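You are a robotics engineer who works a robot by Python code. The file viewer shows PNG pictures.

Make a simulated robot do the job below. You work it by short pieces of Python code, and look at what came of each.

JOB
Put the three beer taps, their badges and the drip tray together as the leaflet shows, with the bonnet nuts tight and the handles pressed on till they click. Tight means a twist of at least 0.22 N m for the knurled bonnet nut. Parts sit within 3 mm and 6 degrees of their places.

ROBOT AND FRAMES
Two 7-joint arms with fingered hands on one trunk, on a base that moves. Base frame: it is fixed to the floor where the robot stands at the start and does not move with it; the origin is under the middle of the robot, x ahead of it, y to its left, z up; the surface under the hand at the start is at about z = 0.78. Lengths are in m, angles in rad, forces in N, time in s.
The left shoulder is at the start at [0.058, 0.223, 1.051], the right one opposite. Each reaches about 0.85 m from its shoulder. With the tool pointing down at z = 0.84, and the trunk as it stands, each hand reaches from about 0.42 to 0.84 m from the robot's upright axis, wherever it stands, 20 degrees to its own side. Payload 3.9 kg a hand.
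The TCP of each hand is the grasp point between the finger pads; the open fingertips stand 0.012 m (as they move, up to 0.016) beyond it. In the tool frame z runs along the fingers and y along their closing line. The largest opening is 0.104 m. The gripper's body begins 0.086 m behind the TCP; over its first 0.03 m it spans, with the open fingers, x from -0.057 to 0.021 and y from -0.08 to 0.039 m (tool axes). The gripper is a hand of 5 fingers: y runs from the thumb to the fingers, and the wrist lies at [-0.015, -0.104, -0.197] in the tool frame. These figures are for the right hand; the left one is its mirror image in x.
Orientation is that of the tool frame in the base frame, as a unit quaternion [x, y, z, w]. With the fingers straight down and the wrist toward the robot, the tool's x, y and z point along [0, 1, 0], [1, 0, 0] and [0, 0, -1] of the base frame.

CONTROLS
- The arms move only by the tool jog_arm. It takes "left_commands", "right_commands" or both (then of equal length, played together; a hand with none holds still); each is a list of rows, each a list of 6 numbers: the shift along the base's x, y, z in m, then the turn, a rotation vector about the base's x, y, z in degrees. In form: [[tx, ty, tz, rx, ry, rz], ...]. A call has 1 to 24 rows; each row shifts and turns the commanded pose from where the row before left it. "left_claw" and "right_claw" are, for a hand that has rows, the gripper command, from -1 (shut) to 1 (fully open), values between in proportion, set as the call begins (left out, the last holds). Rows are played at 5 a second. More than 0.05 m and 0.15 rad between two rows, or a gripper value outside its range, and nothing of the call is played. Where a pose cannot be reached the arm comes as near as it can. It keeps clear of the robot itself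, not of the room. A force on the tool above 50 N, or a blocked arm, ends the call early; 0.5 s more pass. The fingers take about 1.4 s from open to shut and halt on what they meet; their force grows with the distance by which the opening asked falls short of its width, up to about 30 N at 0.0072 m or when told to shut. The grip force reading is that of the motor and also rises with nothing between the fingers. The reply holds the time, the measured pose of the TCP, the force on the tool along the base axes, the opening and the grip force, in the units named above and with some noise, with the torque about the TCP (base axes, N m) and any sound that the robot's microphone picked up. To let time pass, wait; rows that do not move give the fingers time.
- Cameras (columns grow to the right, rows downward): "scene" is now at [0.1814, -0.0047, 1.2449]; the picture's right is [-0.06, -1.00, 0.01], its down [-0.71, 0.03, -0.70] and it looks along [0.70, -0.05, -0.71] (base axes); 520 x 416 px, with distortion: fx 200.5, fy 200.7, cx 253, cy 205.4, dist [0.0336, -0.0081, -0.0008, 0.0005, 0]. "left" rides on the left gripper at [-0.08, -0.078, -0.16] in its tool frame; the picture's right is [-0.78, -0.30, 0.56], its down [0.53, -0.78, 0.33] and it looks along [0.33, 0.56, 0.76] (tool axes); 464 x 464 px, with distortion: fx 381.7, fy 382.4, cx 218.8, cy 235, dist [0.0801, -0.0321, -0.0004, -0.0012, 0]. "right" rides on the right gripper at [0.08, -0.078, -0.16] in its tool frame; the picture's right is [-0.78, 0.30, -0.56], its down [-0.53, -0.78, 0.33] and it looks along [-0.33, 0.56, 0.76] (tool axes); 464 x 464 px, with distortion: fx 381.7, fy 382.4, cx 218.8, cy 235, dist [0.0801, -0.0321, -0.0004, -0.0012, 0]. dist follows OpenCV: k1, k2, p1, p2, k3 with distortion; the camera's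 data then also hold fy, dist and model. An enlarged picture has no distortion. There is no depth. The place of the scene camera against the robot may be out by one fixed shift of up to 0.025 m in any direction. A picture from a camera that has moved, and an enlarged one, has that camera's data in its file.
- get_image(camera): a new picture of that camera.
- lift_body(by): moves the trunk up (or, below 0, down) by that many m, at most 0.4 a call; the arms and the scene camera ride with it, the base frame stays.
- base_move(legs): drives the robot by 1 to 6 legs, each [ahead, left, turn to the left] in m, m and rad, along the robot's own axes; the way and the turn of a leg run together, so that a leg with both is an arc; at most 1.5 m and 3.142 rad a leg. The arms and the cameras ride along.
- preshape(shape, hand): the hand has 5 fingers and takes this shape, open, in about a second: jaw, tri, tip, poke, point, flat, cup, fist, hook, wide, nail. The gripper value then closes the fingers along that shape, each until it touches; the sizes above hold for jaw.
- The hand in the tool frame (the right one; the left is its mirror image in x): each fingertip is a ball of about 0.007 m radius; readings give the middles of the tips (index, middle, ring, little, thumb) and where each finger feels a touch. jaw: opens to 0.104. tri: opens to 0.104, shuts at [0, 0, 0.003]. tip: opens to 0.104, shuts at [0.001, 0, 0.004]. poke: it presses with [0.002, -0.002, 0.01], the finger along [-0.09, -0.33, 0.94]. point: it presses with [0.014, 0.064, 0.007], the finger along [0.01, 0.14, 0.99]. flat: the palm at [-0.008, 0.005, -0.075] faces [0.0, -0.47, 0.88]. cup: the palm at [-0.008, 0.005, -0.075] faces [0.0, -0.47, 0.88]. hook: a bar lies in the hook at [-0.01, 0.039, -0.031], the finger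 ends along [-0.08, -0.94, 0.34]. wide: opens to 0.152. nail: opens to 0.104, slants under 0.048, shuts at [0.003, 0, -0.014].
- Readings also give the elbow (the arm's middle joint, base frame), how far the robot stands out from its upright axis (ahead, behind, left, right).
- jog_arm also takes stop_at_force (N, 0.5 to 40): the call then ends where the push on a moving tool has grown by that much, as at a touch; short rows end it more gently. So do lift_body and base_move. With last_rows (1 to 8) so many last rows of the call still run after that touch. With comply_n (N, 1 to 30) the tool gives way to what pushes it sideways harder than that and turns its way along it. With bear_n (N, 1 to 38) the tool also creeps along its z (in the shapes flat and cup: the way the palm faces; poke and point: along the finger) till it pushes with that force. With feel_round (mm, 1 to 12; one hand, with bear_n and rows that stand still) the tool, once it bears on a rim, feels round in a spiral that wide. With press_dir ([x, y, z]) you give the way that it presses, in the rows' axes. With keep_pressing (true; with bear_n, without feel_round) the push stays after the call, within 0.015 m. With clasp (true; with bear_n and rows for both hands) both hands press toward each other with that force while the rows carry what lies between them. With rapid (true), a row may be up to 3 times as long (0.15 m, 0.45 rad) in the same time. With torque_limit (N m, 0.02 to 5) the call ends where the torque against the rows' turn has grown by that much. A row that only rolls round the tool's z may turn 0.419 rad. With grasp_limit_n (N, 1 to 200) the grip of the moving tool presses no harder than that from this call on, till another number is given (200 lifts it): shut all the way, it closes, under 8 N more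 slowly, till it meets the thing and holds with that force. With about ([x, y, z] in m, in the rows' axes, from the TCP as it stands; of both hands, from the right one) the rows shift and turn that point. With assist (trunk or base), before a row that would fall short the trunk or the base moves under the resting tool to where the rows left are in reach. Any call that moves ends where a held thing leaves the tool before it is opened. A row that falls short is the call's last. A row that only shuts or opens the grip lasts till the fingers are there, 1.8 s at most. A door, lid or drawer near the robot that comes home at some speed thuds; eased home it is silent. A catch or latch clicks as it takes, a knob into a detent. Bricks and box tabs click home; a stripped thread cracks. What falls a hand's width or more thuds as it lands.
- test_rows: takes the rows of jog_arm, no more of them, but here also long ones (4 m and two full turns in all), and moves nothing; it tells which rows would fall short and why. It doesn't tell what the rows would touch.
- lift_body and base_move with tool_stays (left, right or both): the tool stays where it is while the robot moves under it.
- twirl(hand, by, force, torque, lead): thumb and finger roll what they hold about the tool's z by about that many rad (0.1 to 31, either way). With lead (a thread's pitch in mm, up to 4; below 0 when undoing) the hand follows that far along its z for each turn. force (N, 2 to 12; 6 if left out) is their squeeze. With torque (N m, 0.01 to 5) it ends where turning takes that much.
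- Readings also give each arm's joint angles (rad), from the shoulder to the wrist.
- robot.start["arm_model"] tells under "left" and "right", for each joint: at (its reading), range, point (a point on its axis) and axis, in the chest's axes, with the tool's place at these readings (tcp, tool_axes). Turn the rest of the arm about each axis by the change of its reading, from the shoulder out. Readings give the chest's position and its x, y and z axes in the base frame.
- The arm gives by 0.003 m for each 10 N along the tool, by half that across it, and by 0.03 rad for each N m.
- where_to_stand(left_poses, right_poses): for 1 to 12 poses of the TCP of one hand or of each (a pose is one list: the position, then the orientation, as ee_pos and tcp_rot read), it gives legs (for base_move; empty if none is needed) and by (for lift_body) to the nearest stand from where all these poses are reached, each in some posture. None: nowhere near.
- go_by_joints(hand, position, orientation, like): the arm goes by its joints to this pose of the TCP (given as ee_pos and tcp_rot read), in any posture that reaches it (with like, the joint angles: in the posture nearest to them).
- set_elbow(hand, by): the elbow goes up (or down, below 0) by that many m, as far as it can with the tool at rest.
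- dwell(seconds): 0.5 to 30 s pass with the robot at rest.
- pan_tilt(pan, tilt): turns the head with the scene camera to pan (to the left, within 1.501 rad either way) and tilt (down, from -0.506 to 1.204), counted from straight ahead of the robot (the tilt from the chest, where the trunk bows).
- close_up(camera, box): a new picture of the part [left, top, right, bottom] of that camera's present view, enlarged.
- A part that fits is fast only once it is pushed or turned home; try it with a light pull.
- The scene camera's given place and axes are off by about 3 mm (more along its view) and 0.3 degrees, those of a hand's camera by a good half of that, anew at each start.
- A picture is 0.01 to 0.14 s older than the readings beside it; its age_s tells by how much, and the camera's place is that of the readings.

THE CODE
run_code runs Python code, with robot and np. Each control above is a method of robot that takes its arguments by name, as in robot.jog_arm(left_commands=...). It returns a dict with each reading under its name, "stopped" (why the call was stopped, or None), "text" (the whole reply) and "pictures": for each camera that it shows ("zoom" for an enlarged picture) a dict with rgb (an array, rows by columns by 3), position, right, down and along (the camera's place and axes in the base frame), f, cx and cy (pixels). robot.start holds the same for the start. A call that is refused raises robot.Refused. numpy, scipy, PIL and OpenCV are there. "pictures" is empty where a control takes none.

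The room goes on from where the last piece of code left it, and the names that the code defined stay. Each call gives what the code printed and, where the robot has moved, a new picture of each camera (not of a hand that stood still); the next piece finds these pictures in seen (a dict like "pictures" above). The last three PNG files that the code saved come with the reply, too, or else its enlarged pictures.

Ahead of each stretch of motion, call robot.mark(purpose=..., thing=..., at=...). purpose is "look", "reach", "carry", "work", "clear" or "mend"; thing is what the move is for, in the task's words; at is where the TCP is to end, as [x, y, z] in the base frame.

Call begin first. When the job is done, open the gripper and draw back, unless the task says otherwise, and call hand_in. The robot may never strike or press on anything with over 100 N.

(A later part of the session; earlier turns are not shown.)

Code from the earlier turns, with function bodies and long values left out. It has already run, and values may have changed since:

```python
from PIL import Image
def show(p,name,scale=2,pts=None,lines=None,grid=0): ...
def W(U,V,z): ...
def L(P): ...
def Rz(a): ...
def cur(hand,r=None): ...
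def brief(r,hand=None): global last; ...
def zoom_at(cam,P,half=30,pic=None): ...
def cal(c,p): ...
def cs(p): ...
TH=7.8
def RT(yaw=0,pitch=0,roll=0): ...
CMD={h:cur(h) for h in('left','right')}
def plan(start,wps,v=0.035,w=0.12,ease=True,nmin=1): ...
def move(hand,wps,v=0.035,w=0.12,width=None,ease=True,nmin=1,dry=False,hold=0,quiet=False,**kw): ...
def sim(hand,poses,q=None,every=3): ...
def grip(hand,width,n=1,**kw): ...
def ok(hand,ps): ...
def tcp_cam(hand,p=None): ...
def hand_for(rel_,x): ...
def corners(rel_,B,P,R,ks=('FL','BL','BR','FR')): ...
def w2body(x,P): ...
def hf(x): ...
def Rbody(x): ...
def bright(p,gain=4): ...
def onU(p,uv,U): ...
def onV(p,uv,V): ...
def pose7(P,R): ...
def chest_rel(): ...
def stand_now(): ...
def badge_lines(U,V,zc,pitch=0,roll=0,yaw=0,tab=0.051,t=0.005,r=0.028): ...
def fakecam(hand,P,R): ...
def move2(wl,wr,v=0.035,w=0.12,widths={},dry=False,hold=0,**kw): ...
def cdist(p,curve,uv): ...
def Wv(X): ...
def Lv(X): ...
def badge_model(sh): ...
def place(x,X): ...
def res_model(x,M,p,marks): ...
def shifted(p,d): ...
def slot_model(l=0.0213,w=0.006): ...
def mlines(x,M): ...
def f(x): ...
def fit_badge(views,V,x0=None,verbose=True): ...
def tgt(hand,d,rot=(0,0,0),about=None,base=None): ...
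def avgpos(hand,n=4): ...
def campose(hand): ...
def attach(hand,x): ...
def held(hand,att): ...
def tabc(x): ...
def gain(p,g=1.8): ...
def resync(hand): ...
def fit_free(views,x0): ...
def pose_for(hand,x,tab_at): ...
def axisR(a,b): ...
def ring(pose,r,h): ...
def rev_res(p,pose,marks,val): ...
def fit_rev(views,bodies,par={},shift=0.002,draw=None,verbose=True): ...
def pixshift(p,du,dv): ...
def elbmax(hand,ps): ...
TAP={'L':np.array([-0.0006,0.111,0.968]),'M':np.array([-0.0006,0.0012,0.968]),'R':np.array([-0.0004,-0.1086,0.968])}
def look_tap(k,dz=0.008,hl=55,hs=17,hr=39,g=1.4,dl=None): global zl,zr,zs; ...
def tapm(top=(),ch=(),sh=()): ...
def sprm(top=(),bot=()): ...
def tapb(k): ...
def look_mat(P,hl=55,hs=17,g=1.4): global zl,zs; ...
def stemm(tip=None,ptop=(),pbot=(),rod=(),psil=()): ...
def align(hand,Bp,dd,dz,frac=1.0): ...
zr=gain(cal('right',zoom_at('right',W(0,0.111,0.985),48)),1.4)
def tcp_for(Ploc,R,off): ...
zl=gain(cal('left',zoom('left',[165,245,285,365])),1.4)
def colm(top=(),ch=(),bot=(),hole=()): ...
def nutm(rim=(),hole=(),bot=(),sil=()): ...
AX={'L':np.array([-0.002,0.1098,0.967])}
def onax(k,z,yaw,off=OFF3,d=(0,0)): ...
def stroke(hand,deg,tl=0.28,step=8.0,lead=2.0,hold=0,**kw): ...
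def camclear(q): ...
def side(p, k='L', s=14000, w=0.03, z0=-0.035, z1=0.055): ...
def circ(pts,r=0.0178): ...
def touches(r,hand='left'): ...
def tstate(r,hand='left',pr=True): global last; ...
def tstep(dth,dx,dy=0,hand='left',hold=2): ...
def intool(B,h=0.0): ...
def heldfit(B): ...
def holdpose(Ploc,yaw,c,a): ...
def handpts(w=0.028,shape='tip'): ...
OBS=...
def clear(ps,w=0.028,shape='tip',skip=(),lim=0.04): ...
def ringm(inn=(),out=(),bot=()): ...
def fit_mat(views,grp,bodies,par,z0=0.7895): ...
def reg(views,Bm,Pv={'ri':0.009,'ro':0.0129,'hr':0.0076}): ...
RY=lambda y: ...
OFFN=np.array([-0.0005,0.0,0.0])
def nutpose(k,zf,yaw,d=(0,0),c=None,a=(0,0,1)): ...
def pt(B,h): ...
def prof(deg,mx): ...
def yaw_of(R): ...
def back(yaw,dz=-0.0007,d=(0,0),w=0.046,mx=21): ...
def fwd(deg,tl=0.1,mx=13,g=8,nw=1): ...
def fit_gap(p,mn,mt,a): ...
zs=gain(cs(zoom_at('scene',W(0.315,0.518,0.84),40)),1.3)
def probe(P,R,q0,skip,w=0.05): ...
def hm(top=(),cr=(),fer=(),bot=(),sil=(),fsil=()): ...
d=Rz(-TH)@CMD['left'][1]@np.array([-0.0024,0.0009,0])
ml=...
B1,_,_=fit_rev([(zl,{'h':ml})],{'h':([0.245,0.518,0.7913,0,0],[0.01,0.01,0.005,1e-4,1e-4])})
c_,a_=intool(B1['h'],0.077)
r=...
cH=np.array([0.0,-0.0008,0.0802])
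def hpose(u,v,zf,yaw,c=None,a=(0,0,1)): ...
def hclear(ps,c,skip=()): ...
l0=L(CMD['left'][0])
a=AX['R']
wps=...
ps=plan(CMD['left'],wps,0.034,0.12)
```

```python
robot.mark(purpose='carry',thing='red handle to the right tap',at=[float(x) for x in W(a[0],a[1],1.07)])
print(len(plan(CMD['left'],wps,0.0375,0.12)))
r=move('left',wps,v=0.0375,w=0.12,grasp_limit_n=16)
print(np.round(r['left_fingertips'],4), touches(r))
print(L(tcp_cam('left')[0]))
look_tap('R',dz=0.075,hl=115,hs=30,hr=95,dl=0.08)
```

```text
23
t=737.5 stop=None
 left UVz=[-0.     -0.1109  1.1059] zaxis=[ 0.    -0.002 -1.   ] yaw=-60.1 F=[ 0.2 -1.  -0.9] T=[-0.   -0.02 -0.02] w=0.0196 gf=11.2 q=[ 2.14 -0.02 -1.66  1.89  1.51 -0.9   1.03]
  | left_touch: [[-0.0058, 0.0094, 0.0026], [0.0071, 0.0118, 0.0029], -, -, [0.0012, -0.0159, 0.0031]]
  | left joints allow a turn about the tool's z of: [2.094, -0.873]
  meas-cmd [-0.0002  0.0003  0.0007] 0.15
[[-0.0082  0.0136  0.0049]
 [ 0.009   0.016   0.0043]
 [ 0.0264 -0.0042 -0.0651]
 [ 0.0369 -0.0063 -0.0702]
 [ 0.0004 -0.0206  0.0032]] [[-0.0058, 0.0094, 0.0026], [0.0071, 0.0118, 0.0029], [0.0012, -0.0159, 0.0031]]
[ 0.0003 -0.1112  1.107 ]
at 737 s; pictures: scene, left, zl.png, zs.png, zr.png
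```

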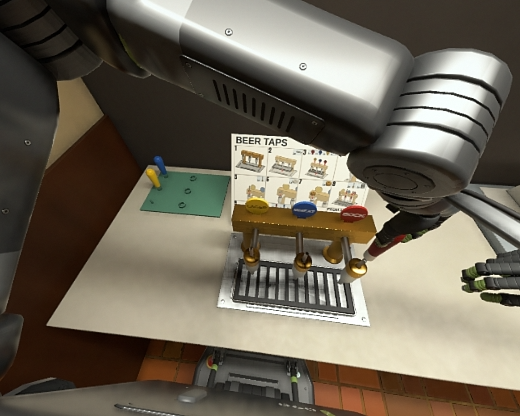

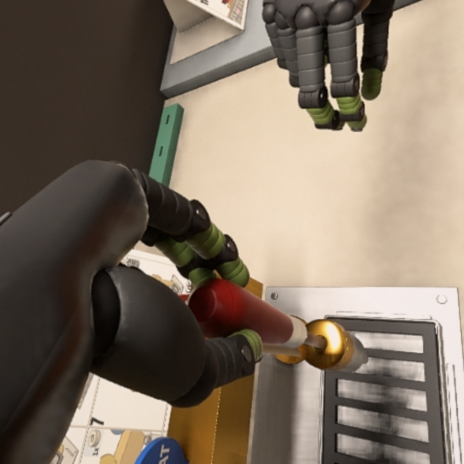

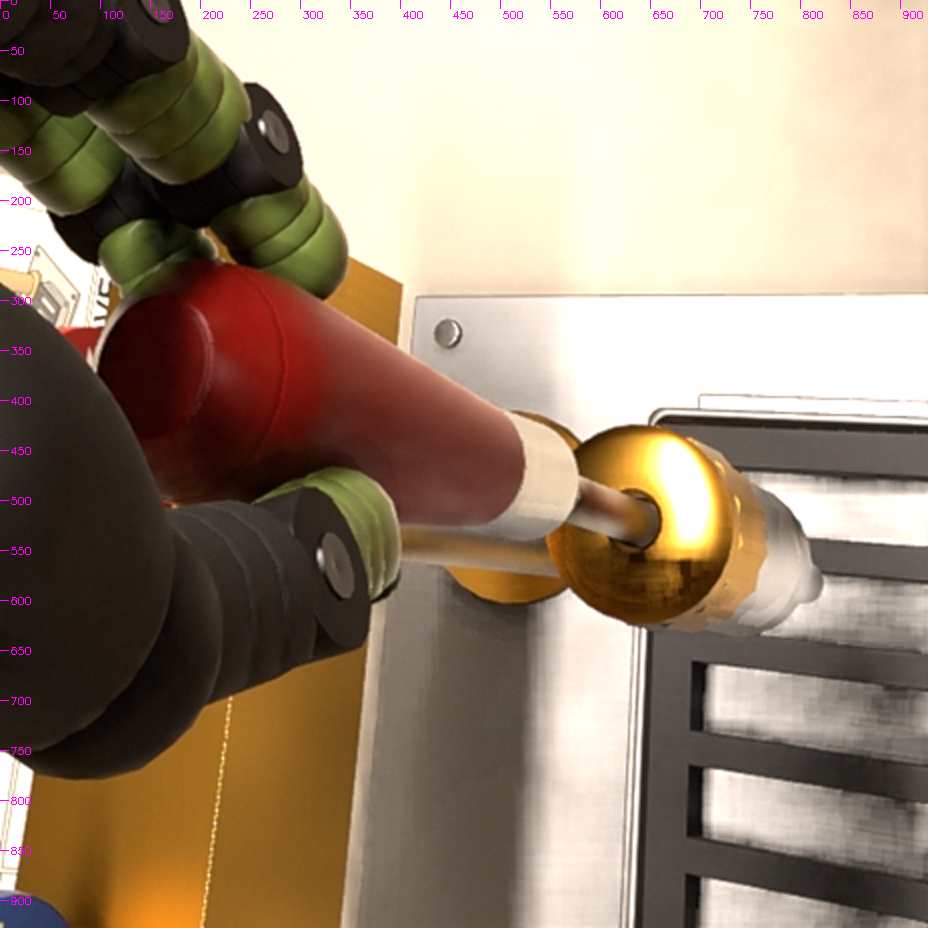

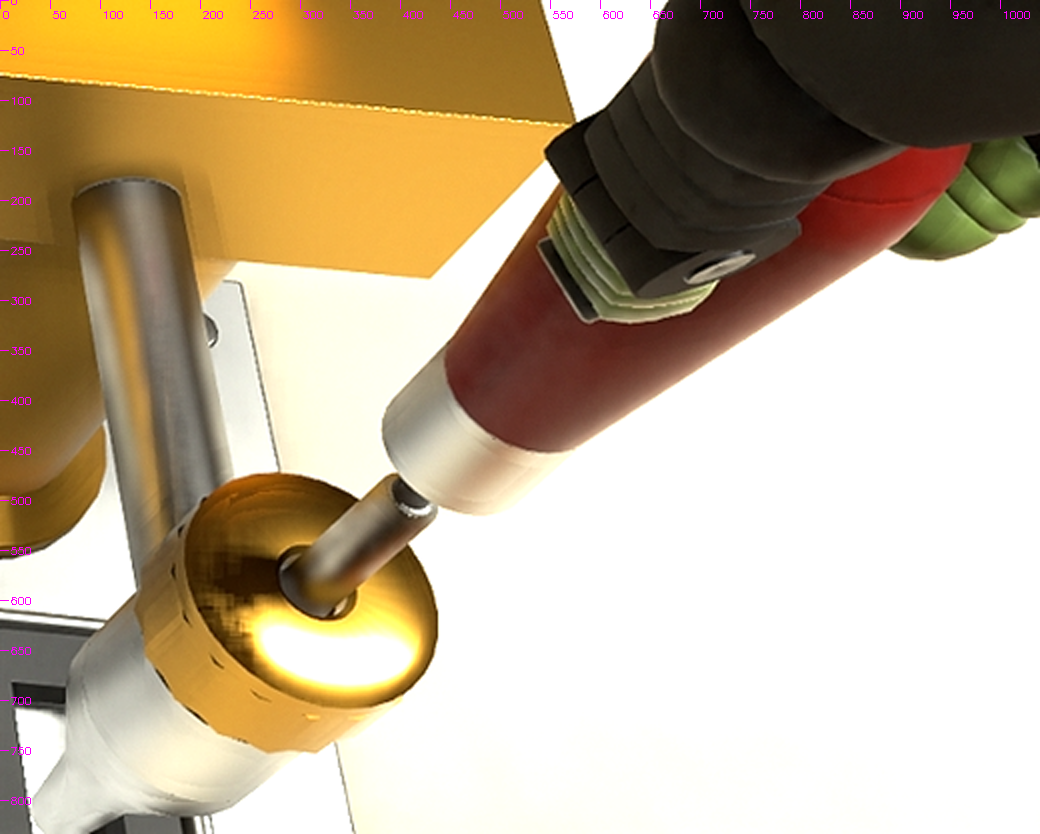

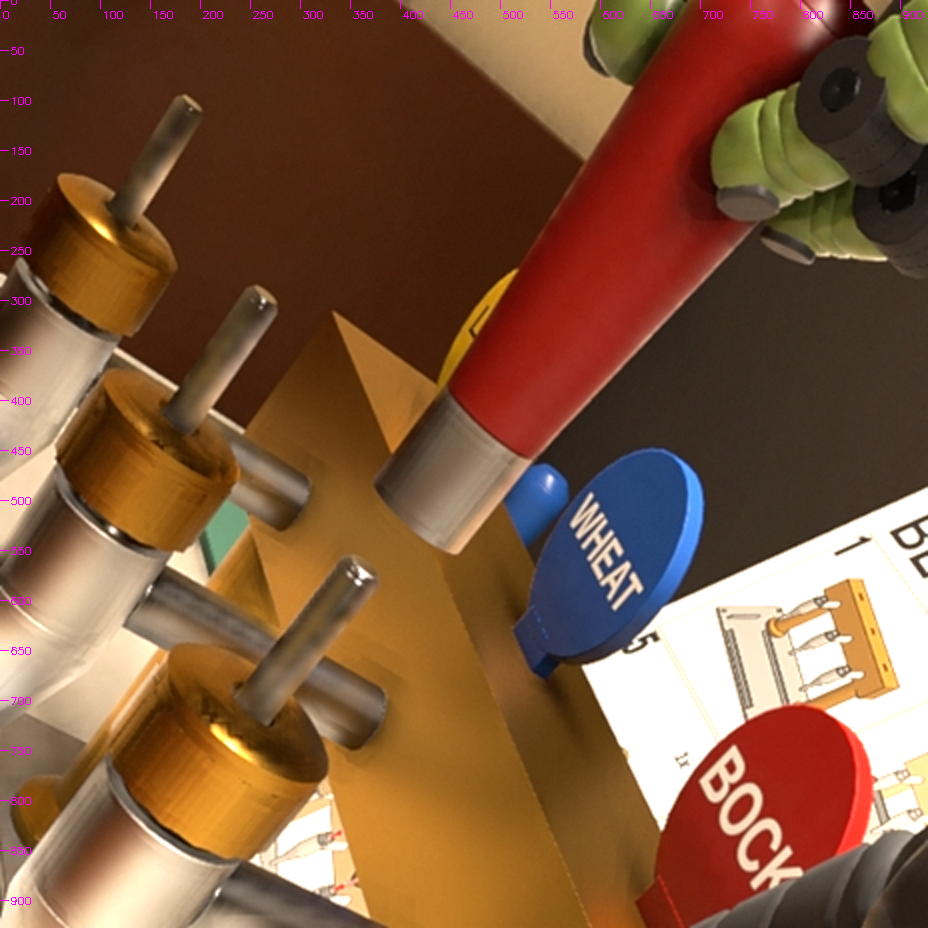

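```python
ml={'h':hm(top=[(170,295),(135,307),(110,340),(102,375),(145,438),(180,422),(203,390),(211,355),(203,318)],
          cr=[(262,293),(280,330),(285,370),(275,415),(252,455),(220,485)],
          fer=[(510,413),(522,440),(525,470),(515,497),(495,518),(475,526)],
          bot=[(562,437),(576,462),(579,488),(570,515),(550,534),(530,540)],
          sil=[(350,316),(440,373),(500,407),(420,526)]),
    'n':nutm(rim=[(640,425),(600,437),(690,440),(720,475),(731,525),(718,575),(685,612),(635,625),(590,612),(560,580),(548,540)],hole=[(637,489),(655,497),(662,520),(654,541),(635,548)]),
    's':stemm(rod=[(585,478),(620,492),(572,521),(610,537)])}
ms={'h':hm(fer=[(446,355),(448,380),(465,410),(497,436),(535,450),(570,451)],bot=[(386,410),(384,440),(400,473),(432,502),(470,514),(500,510)],sil=[(470,315),(530,225),(620,420),(750,335),(870,260)],fsil=[(400,392),(430,365),(530,488)]),
    'n':nutm(rim=[(275,472),(225,484),(192,520),(185,560),(205,625),(260,680),(330,706),(390,700),(425,670),(438,620),(420,560),(340,490)],hole=[(295,547),(278,565),(285,595),(310,616),(340,618),(356,598)]),
    's':stemm(tip=(413,496),rod=[(385,478),(330,528),(432,522),(370,580)])}
mr={'h':hm(fer=[(449,390),(470,413),(500,440),(530,459)],bot=[(375,486),(390,508),(420,535),(455,554)],sil=[(480,335),(545,225),(610,122),(570,415),(650,335),(730,252)],fsil=[(385,470),(435,403),(470,540),(515,480)]),
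    'n':nutm(hole=[(237,683),(236,695),(255,715),(278,725)],bot=[(108,752),(130,793),(170,830),(210,856),(242,860)],sil=[(115,735),(155,675),(255,852),(305,800)]),
    's':stemm(tip=(361,567),rod=[(335,567),(295,622),(250,678),(377,588),(335,640),(290,698)])}
a=AX['R']
bod={'h':([a[0],a[1],1.025,0,0],[.005,.005,.005,.1,.1]),'n':([a[0],a[1],0.9593,0,0],[.004,.004,.002,.003,.003]),'s':([a[0],a[1],0.9445,0,0],[.004,.004,.003,.02,.02])}
B,_,S=fit_rev([(zl,ml),(zs,ms),(zr,mr)],bod,shift=0.01,draw=[0,1,2])
print('foot',np.round(B['h'][:3],4),'rod tip',np.round(pt(B['s'],0.07),4),'nut',np.round(B['n'][:3],4))
print(intool(B['h']),intool(B['h'],0.077),L(tcp_cam('left')[0]))
```

```text
h [ 0.0013 -0.1113  1.0265] lean deg [0.4 1.1]
n [ 0.     -0.1109  0.9578] lean deg [-0. -0.]
s [ 0.0004 -0.111   0.9427] lean deg [-0.4  0.1]
{} shifts [-0.0014 -0.0036 -0.0001 -0.0026 -0.0006  0.0022] rms 2.04
foot [ 0.0013 -0.1113  1.0265] rod tip [-0.0002 -0.1109  1.0127] nut [ 0.     -0.1109  0.9578]
(array([0.0009, 0.0004, 0.0805]), array([-0.7,  0.6])) (array([ 0.0019, -0.0004,  0.0035]), array([-0.7,  0.6])) [ 0.0003 -0.1112  1.107 ]
at 737 s; pictures: f0.png, f1.png, f2.png
```

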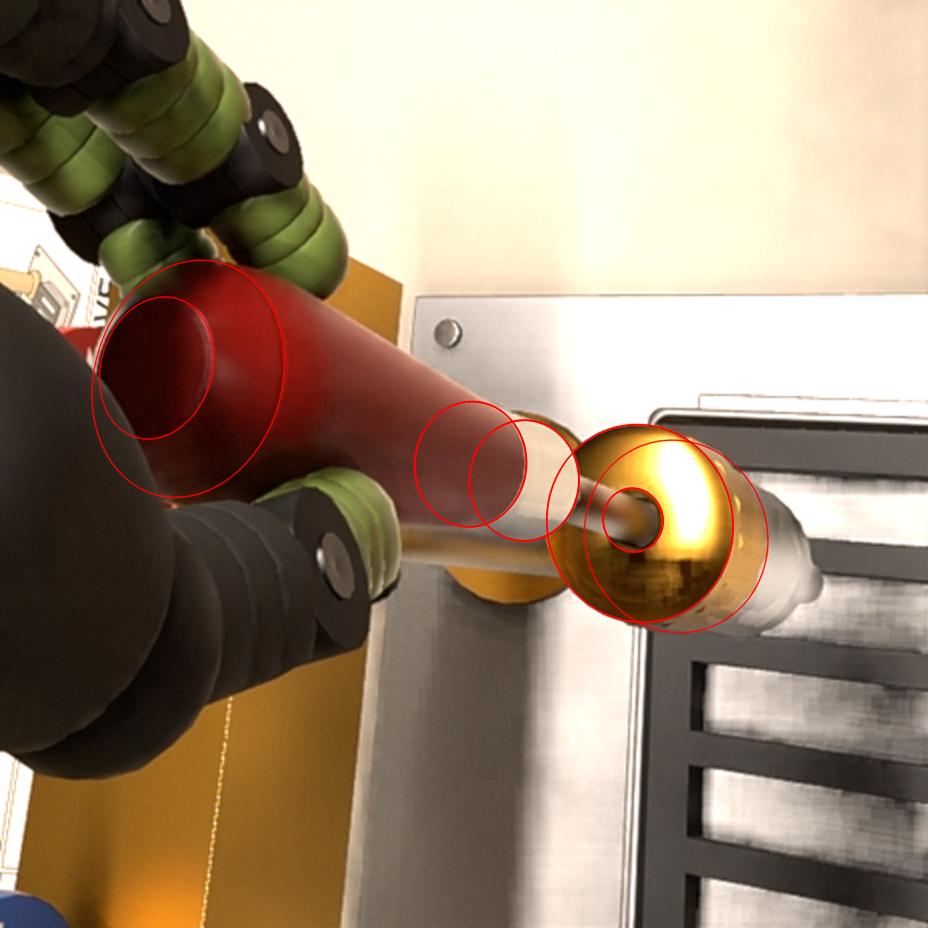

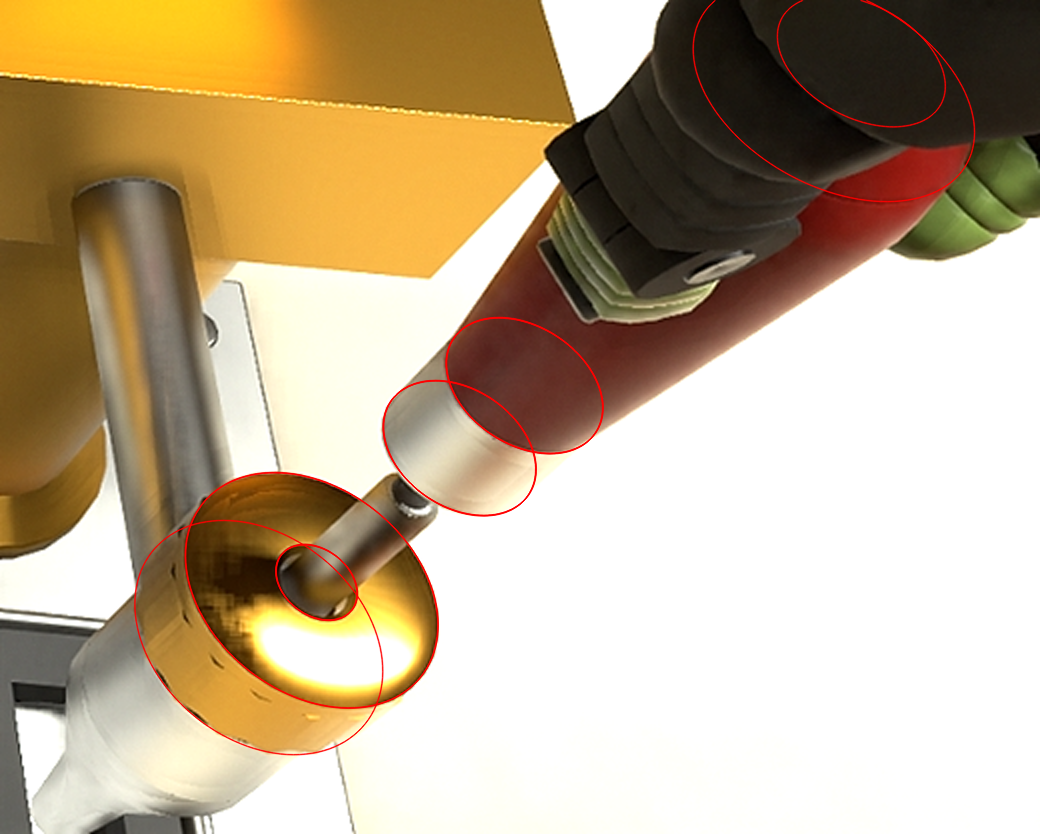

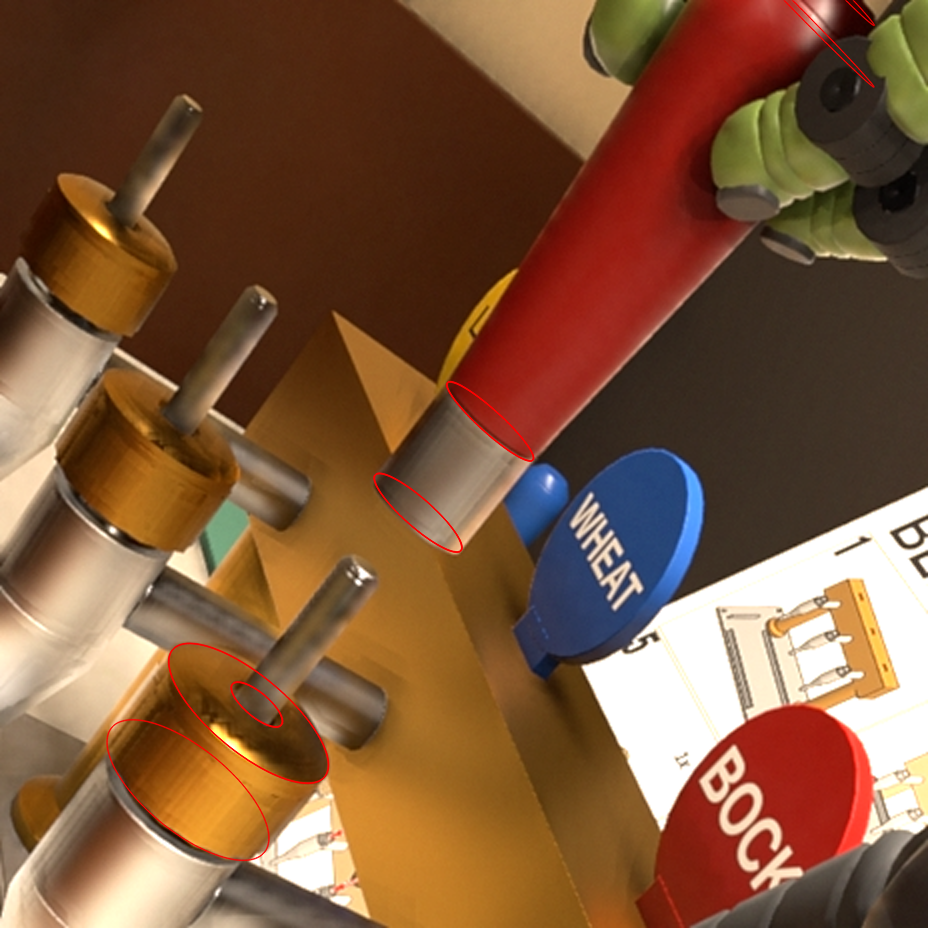

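```python
dd=B['h'][:2]-pt(B['s'],0.07)[:2]
wps=[align('left',B['h'],dd,-0.009),align('left',B['h'],dd,-0.044)]
r=move('left',wps,v=0.005,stop_at_force=4)
print(np.round(r['left_fingertips'],4), touches(r))
print(L(tcp_cam('left')[0]))
look_tap('R',dz=0.06,hl=115,hs=30,hr=85,dl=0.055)
```

```text
t=740.0 stop=stopped in row 10 (left hand): the force on the tool changed by as much as was asked; the commanded pose now lies on the row's line, as far along as the tool got
 left UVz=[-0.0015 -0.1127  1.0722] zaxis=[ 0.006  0.02  -1.   ] yaw=-60.1 F=[-0.   0.4  0.4] T=[-0.02  0.02  0.01] w=0.0195 gf=13.5 q=[ 1.98 -0.04 -1.62  1.9   1.36 -1.03  1.06]
  | left_touch: [[-0.0066, 0.0098, 0.0032], [0.0086, 0.0119, 0.0026], -, -, [0.0009, -0.0163, 0.0028]]
  | left joints allow a turn about the tool's z of: [2.094, -0.873]
  | heard: snap
  | stopped in row 10 (left hand): the force on the tool changed by as much as was asked; the commanded pose now lies on the row's line, as far along as the tool got
  meas-cmd [0. 0. 0.] 0.0
[[-0.0089  0.014   0.0033]
 [ 0.0085  0.0161  0.0032]
 [ 0.0264 -0.0042 -0.0651]
 [ 0.0369 -0.0063 -0.0702]
 [ 0.0004 -0.0203  0.0024]] [[-0.0066, 0.0098, 0.0032], [0.0086, 0.0119, 0.0026], [0.0009, -0.0163, 0.0028]]
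[-0.0018 -0.1122  1.074 ]
at 740 s; pictures: scene, left, zl.png, zs.png, zr.png
```

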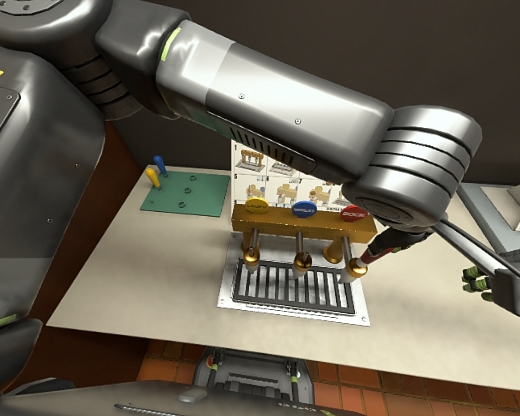

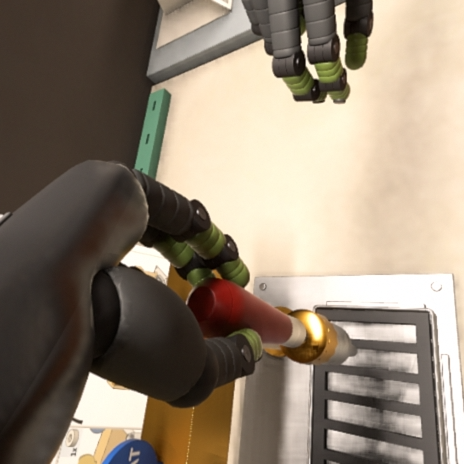

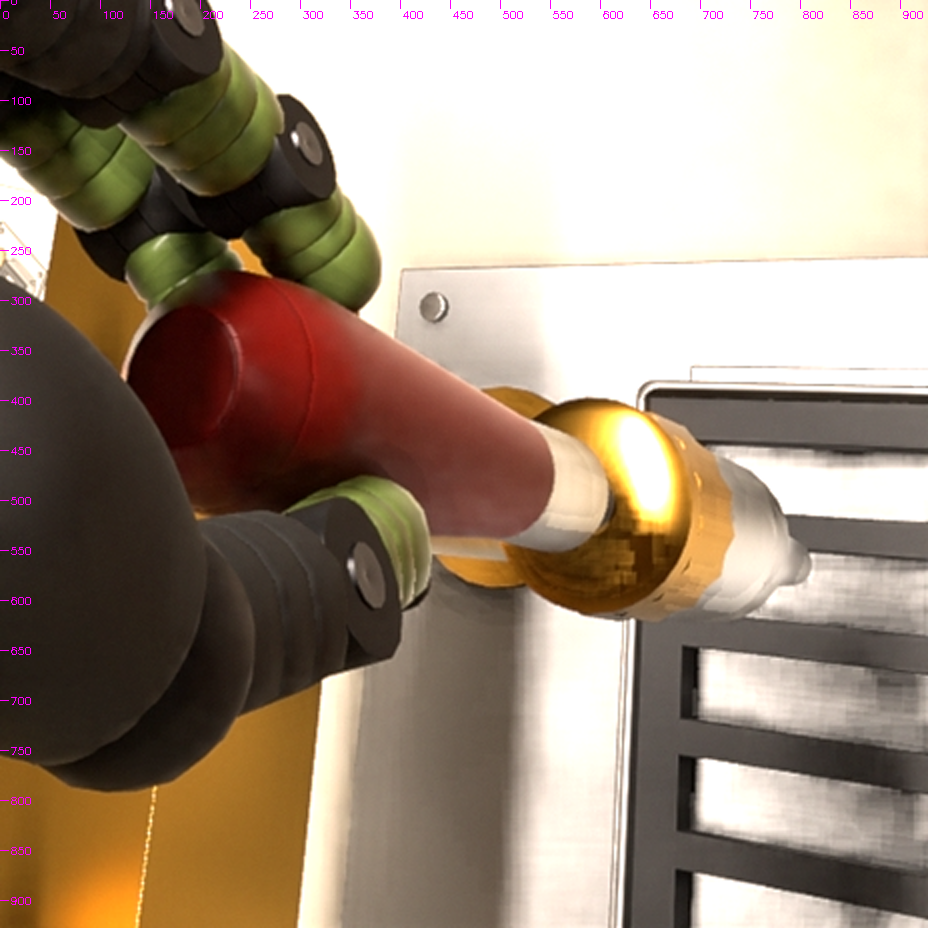

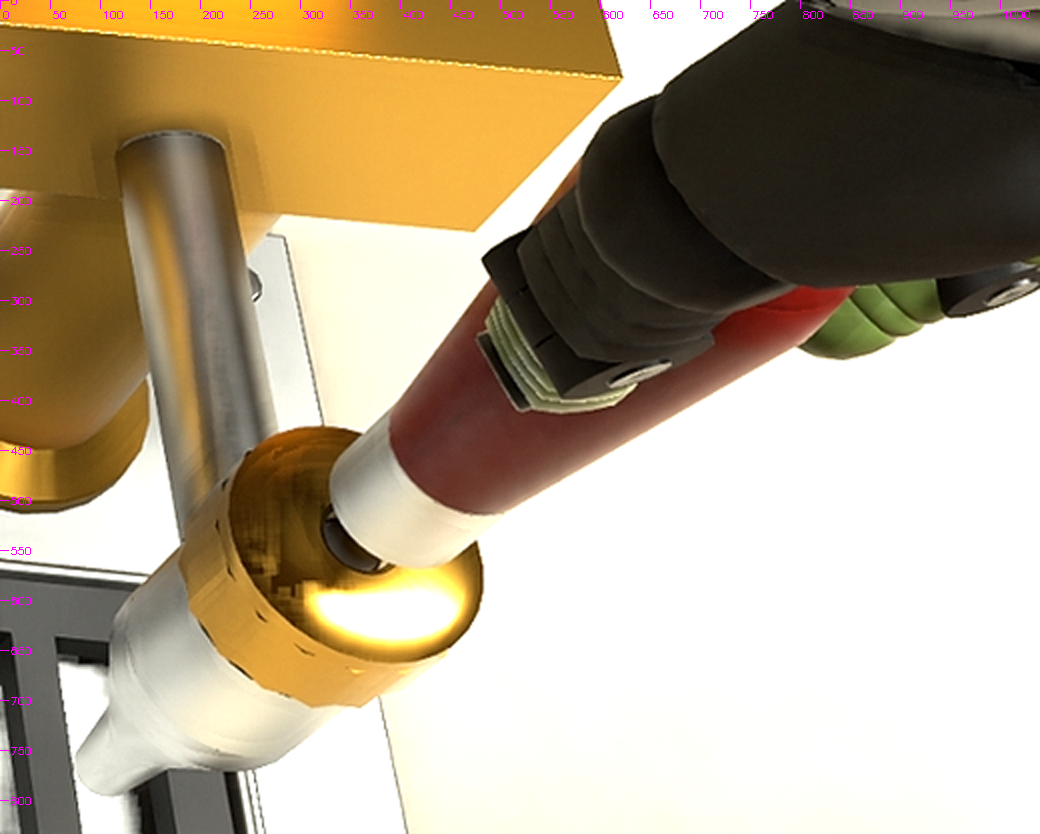

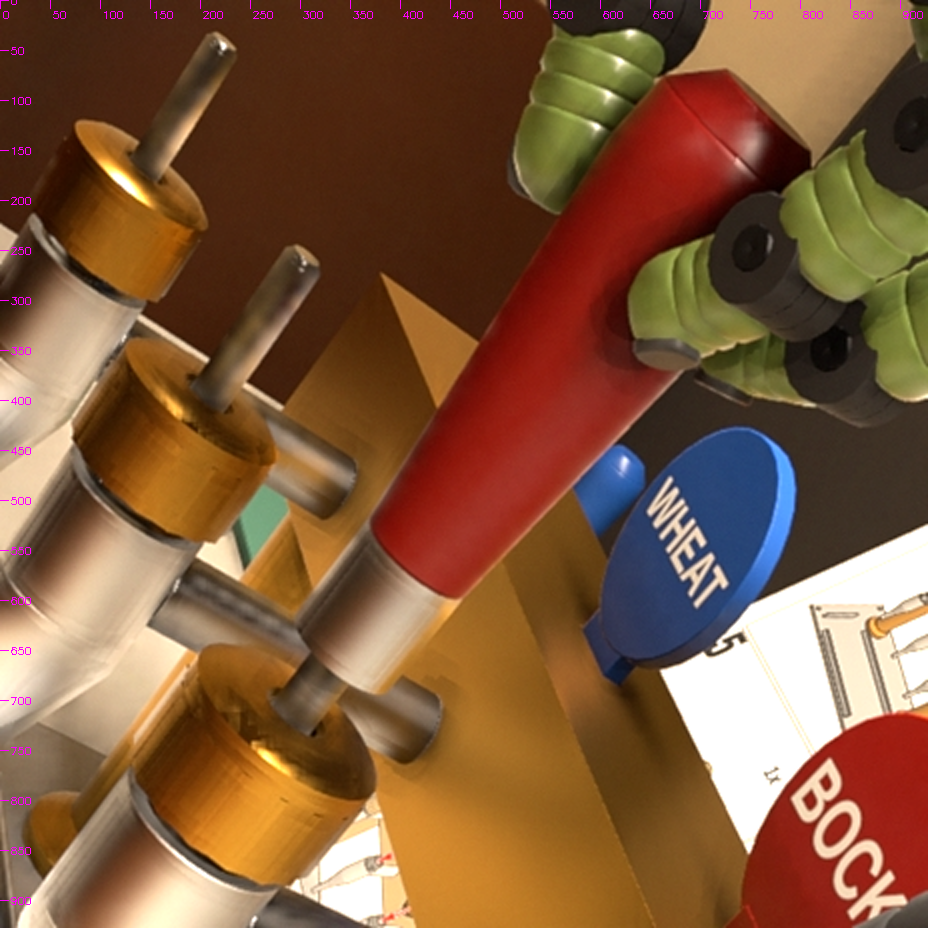

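```python
robot.mark(purpose='work',thing='press the red handle home and pull lightly',at=[float(x) for x in CMD['left'][0]])
z0=L(tcp_cam('left')[0])[2]; Sa=side(zr,'R',z0=-0.02,z1=0.07)
r=robot.jog_arm(left_commands=[[0,0,-0.0015]]*2+[[0]*6]*2,stop_at_force=12); brief(r,'left'); print(touches(r))
zr=gain(cal('right',zoom_at('right',W(*(TAP['R']+[0,0,0.025])),45)),1.4); Sb=side(zr,'R',z0=-0.02,z1=0.07)
Image.fromarray(np.hstack([Sa,Sb])).save('zs.png')
```

```text
Traceback (most recent call last):
  File "code310", line 3, in <module>
    r=robot.jog_arm(left_commands=[[0,0,-0.0015]]*2+[[0]*6]*2,stop_at_force=12); brief(r,'left'); print(touches(r))
Refused: a row must be a list of 6 entries
at 740 s; pictures: none, as the robot has not moved
```

```python
r=robot.jog_arm(left_commands=[[0,0,-0.0012,0,0,0]]*4+[[0]*6]*2,stop_at_force=12); brief(r,'left'); print(touches(r))
CMD['left']=cur('left',r) if r['stopped'] else tgt('left',(0,0,-0.0048))
print(L(tcp_cam('left')[0]))
zr=gain(cal('right',zoom_at('right',W(*(TAP['R']+[0,0,0.025])),45)),1.4); Sb=side(zr,'R',z0=-0.02,z1=0.07)
Image.fromarray(np.hstack([Sa,Sb])).save('zs.png')
```

```text
t=741.4 stop=None
 left UVz=[-0.0027 -0.1128  1.0715] zaxis=[ 0.009  0.016 -1.   ] yaw=-60.1 F=[ 0.2 -0.4  6.8] T=[-0.03  0.01  0.03] w=0.0196 gf=15.6 q=[ 1.98 -0.04 -1.62  1.91  1.35 -1.02  1.07]
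  | left_mean force: [0.09, -0.12, 6.23]
  | left_touch: [[-0.0076, 0.0097, 0.0031], [0.0074, 0.0119, 0.0034], -, -, [0.0011, -0.0149, 0.0025]]
  | right_mean force: [-0.69, 0.17, -0.02]
  | left joints allow a turn about the tool's z of: [2.094, -0.873]
[[-0.0076, 0.0097, 0.0031], [0.0074, 0.0119, 0.0034], [0.0011, -0.0149, 0.0025]]
[-0.0019 -0.113   1.0734]
at 741 s; pictures: scene, zs.png
```

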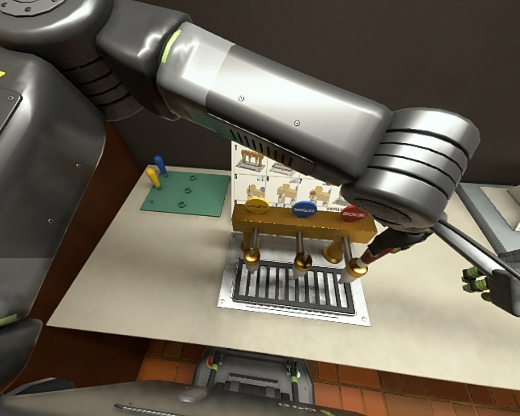

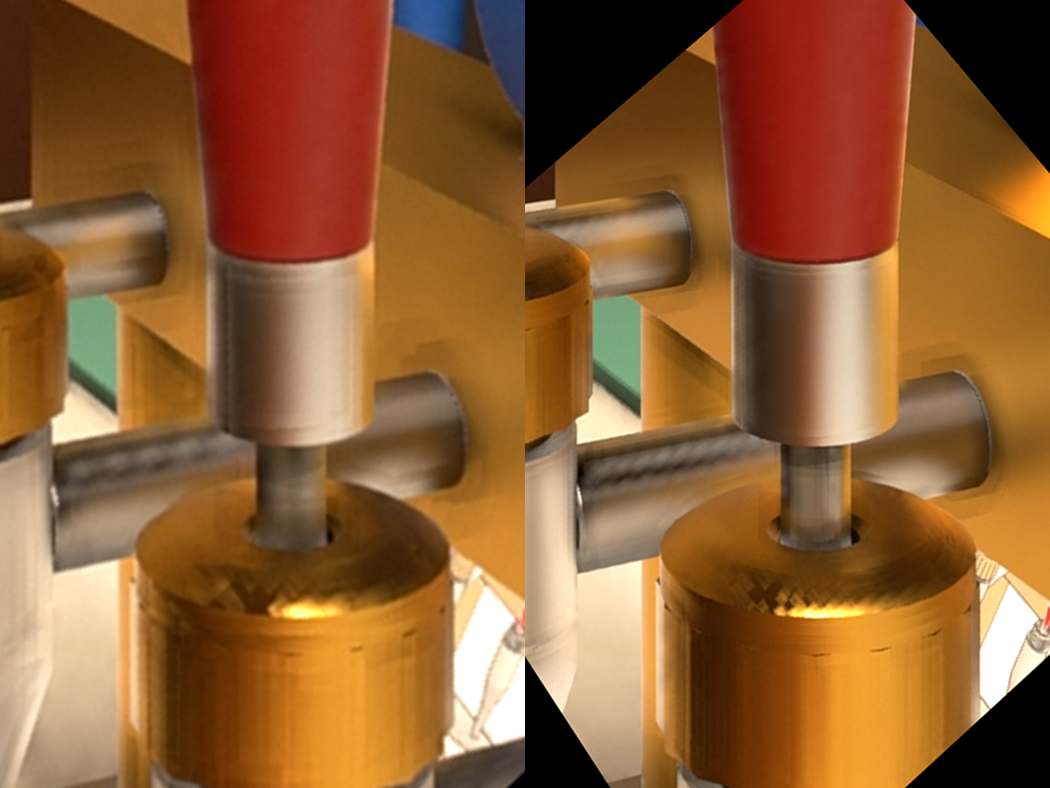

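```python
r=robot.jog_arm(left_commands=[[0,0,0.002,0,0,0]]*4+[[0]*6]*2); brief(r,'left'); print(touches(r))
CMD['left']=cur('left',r) if r['stopped'] else tgt('left',(0,0,0.008))
print(L(tcp_cam('left')[0]))
zr=gain(cal('right',zoom_at('right',W(*(TAP['R']+[0,0,0.025])),45)),1.4); Sc=side(zr,'R',z0=-0.02,z1=0.07)
Image.fromarray(np.hstack([Sb,Sc])).save('zs.png')
```

```text
t=742.6 stop=None
 left UVz=[-0.0024 -0.11    1.0753] zaxis=[ 0.006  0.022 -1.   ] yaw=-60.2 F=[-0.3  0.2 -1.8] T=[-0.04  0.02  0.02] w=0.0186 gf=11.3 q=[ 1.98 -0.04 -1.61  1.91  1.36 -1.03  1.06]
  | left_mean force: [0.2, -0.42, -1.41]
  | left_touch: [[-0.0059, 0.0108, 0.0035], [0.0083, 0.0117, 0.0032], -, -, [0.0007, -0.0163, 0.0029]]
  | right_mean force: [0.14, 0.04, 0.35]
  | left joints allow a turn about the tool's z of: [2.094, -0.873]
[[-0.0059, 0.0108, 0.0035], [0.0083, 0.0117, 0.0032], [0.0007, -0.0163, 0.0029]]
[-0.0012 -0.112   1.0772]
at 743 s; pictures: scene, left, zs.png
```

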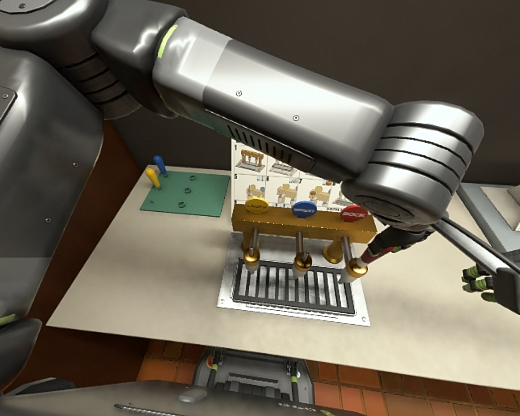

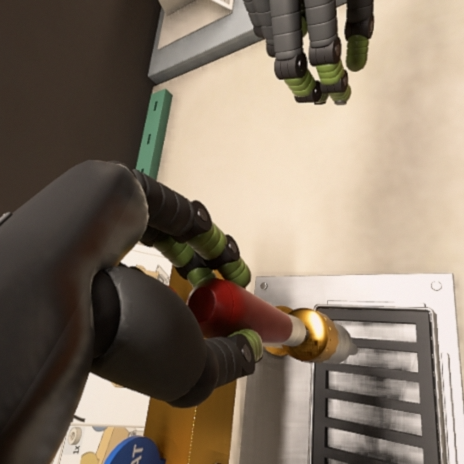

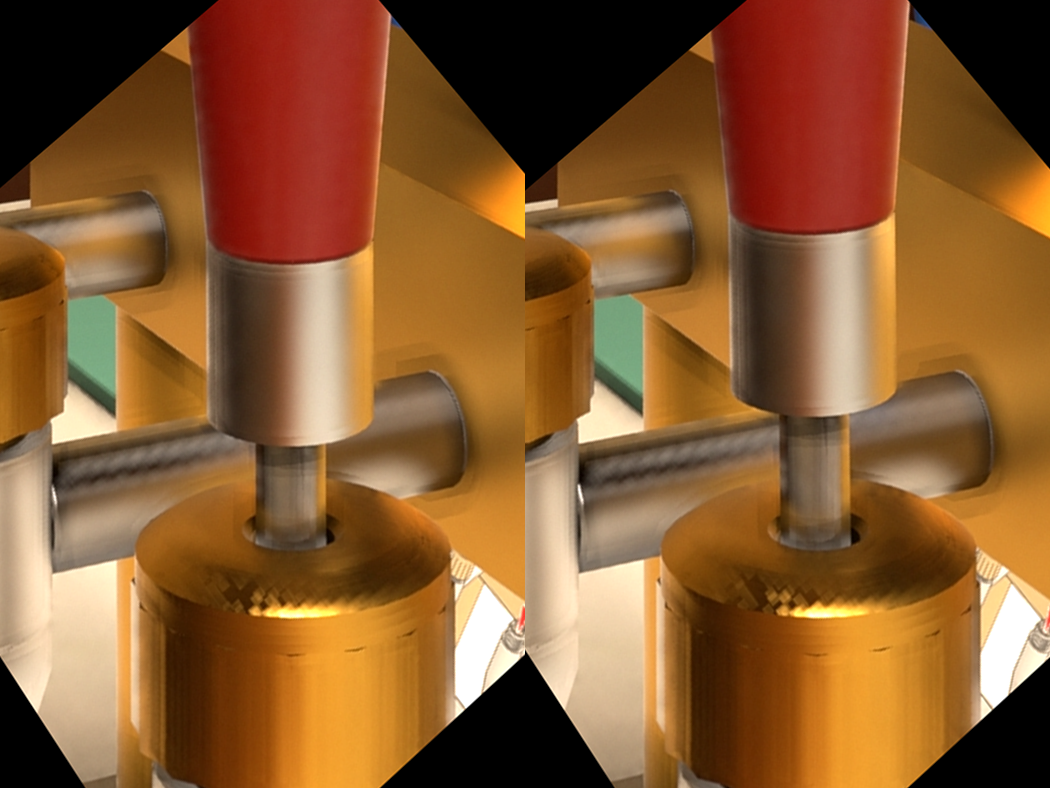

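```python
r=robot.jog_arm(left_commands=[[0,0,0.00117,0,0,0]]*3+[[0]*6]*2,stop_at_force=5); brief(r,'left'); print(touches(r))
CMD['left']=cur('left',r) if r['stopped'] else tgt('left',(0,0,0.0035))
print(L(tcp_cam('left')[0]))
zr=gain(cal('right',zoom_at('right',W(*(TAP['R']+[0,0,0.025])),45)),1.4); Sd=side(zr,'R',z0=-0.02,z1=0.07)
Image.fromarray(np.hstack([Sc,Sd])).save('zs.png')
```

```text
t=743.9 stop=stopped in row 4 (left hand): the force on the tool changed by as much as was asked; the commanded pose now lies on the row's line, as far along as the tool got
 left UVz=[-0.0021 -0.1098  1.0753] zaxis=[ 0.008  0.02  -1.   ] yaw=-60.1 F=[ 0.6 -0.4 -2.5] T=[-0.   -0.03  0.01] w=0.0193 gf=15.9 q=[ 1.98 -0.04 -1.61  1.91  1.36 -1.03  1.06]
  | left_touch: [[-0.0074, 0.0096, 0.0029], [0.0066, 0.0129, 0.003], -, -, [0.001, -0.0157, 0.0018]]
  | left joints allow a turn about the tool's z of: [2.094, -0.873]
  | stopped in row 4 (left hand): the force on the tool changed by as much as was asked; the commanded pose now lies on the row's line, as far along as the tool got
[[-0.0074, 0.0096, 0.0029], [0.0066, 0.0129, 0.003], [0.001, -0.0157, 0.0018]]
[-0.0009 -0.1118  1.0773]
at 744 s; pictures: scene, zs.png
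```

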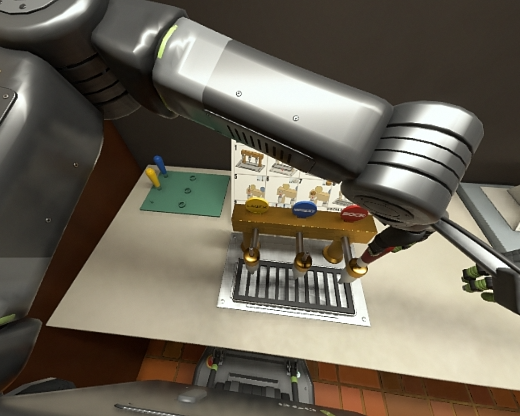

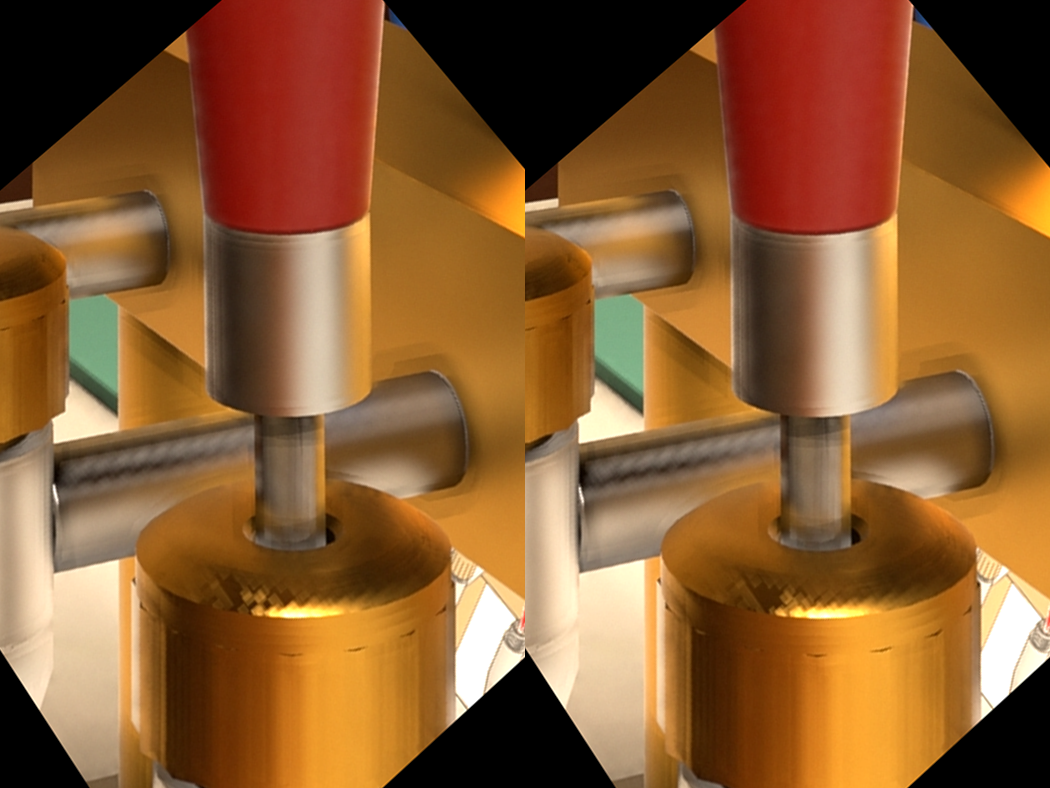

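```python
OBS['hR']=(0.0,-0.111,0.99,1.094,0.01,0.016)
zs=gain(cs(zoom_at('scene',W(0.35,0.518,0.84),26)),1.2); show(zs,'zs.png',2,grid=50)
```

```text
at 744 s; pictures: zs.png
```

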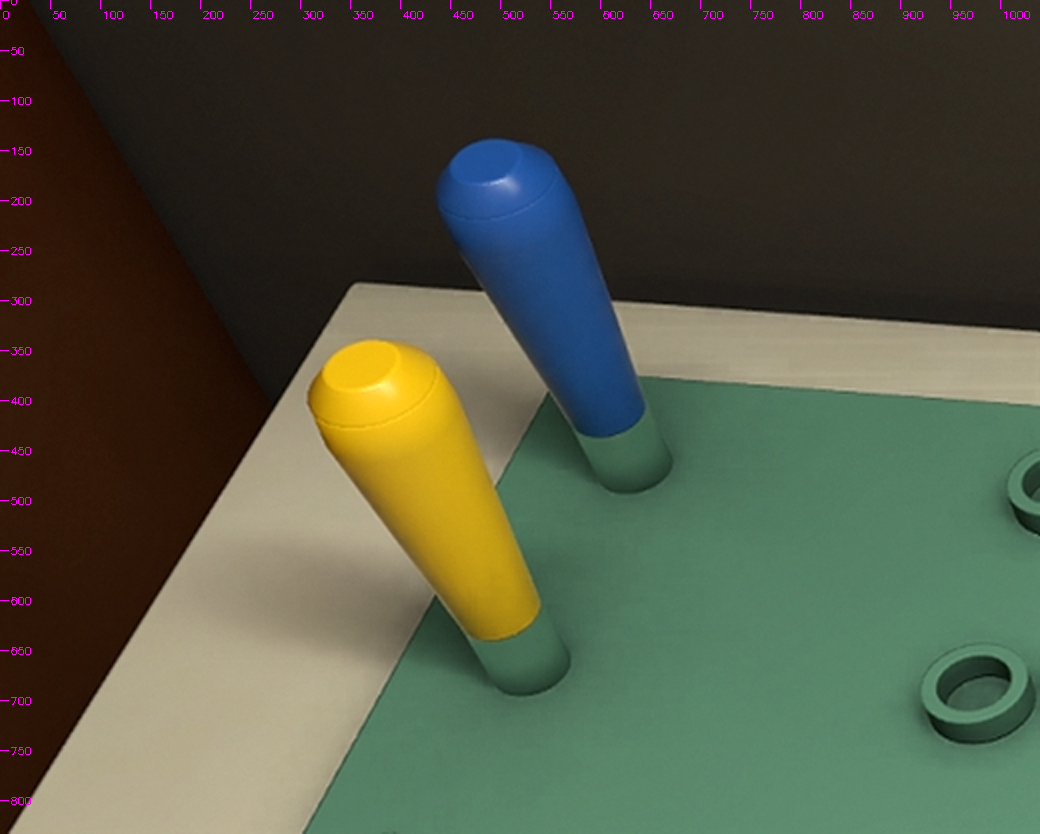

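```python
my=hm(top=[(375,341),(342,348),(323,367),(330,385),(355,390),(388,380),(402,361),(395,346)],cr=[(315,415),(335,426),(360,427),(395,417),(422,400),(437,378)],fer=[(472,636),(490,640),(515,634),(534,620),(541,605)],bot=[(500,688),(522,696),(548,690),(566,674),(571,660)])
mb=hm(top=[(497,140),(467,146),(450,163),(457,180),(480,185),(510,176),(522,158),(515,144)],cr=[(443,210),(460,218),(485,219),(518,210),(543,194),(556,175)],fer=[(582,434),(598,438),(622,432),(640,420),(646,408)],bot=[(605,486),(627,493),(652,488),(669,474),(673,462)])
Bq,_,_=fit_rev([(shifted(zs,np.array([-0.0038,-0.0039,0.0044])),{'y':my,'b':mb})],{'y':([0.315,0.518,0.7913,0,0],[0.01,0.01,0.0001,1e-4,1e-4]),'b':([0.385,0.518,0.7913,0,0],[0.01,0.01,0.0001,1e-4,1e-4])})
HY=Bq['y'][:2]-[0.0007,0.0004]; HB=Bq['b'][:2]-[0.0007,0.0004]
l0=L(CMD['left'][0]); print(l0)
R=RT(-42)
w1=[tgt('left',(0,0,0.015),base=tgt('left',(0,0,-0.0033))),(W(l0[0],l0[1]+0.002,1.12),RT(-60))]
w2=[(W(0.012,-0.04,1.125),RT(-63)),
     (W(0.04,0.08,1.105),RT(-68)),
     (W(0.095,0.19,1.08),RT(-68)),
     (W(0.20,0.31,1.035),RT(-58)),
     (W(0.28,0.43,0.975),RT(-47)),
     (W(0.31,0.505,0.937),RT(-42)),
     (tcp_for((HY[0],HY[1],0.915),R,OFFN),R)]
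ps=plan(CMD['left'],w1+w2,0.034,0.12); print(len(ps), ok('left',ps), elbmax('left',ps), clear(ps,0.048,'tri'))
q=sim('left',ps+[(tcp_for((HY[0],HY[1],0.869),R,OFFN),R)],every=3)
```

```text
y [0.3156 0.5183 0.7913] lean deg [0. 0.]
b [0.3855 0.5185 0.7913] lean deg [0. 0.]
{} shifts [] rms 1.13
[-0.0021 -0.1098  1.0753]
elbow V max 0.581 (worst posture 0.581)
26 True 0.5807559366802073 {'blue': (0.027, 'middle', 25), 'yellow': (0.018, 'thumb', 25), 'bY': (0.032, 'index', 11), 'hR': (0.006, 'middle', 0)}
0 0.0 [ 2.   -0.02 -1.59  1.9   1.4  -1.04  1.03] tcp [-0.002 -0.11   1.09 ] elb [0.035 0.275 1.328] wr [-0.043 -0.015  1.289]
3 0.0001 [ 2.01  0.21 -1.52  2.02  1.52 -1.05  0.87] tcp [ 0.01  -0.048  1.125] elb [0.032 0.35  1.331] wr [-0.024  0.052  1.322]
6 0.0001 [ 1.93  0.54 -1.52  2.18  1.6  -1.03  0.58] tcp [0.032 0.049 1.112] elb [0.01  0.453 1.297] wr [0.004 0.151 1.309]
9 0.0001 [ 1.84  0.84 -1.52  2.19  1.71 -1.02  0.22] tcp [0.065 0.139 1.093] elb [-0.038  0.533  1.258] wr [0.04  0.242 1.29 ]
12 0.0001 [ 1.75  1.02 -1.53  2.06  1.8  -1.04 -0.11] tcp [0.117 0.22  1.071] elb [-0.079  0.572  1.232] wr [0.088 0.321 1.268]
15 0.0001 [ 1.68  1.07 -1.55  1.82  1.83 -1.03 -0.33] tcp [0.183 0.29  1.044] elb [-0.089  0.58   1.216] wr [0.143 0.387 1.241]
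18 0.0001 [ 1.6   1.06 -1.56  1.55  1.88 -1.01 -0.52] tcp [0.24  0.363 1.01 ] elb [-0.088  0.58   1.202] wr [0.189 0.456 1.207]
21 0.0 [ 1.51  1.01 -1.55  1.23  1.96 -0.99 -0.73] tcp [0.285 0.441 0.97 ] elb [-0.076  0.571  1.185] wr [0.224 0.527 1.167]
24 0.0001 [ 1.41  0.91 -1.5   0.83  2.08 -1.03 -1.  ] tcp [0.313 0.513 0.926] elb [-0.052  0.55   1.163] wr [0.245 0.594 1.123]
26 0.0002 [ 1.3   0.84 -1.47  0.69  2.14 -0.99 -1.13] tcp [0.315 0.518 0.869] elb [-0.04   0.534  1.135] wr [0.247 0.599 1.066]
at 744 s; pictures: scene
```

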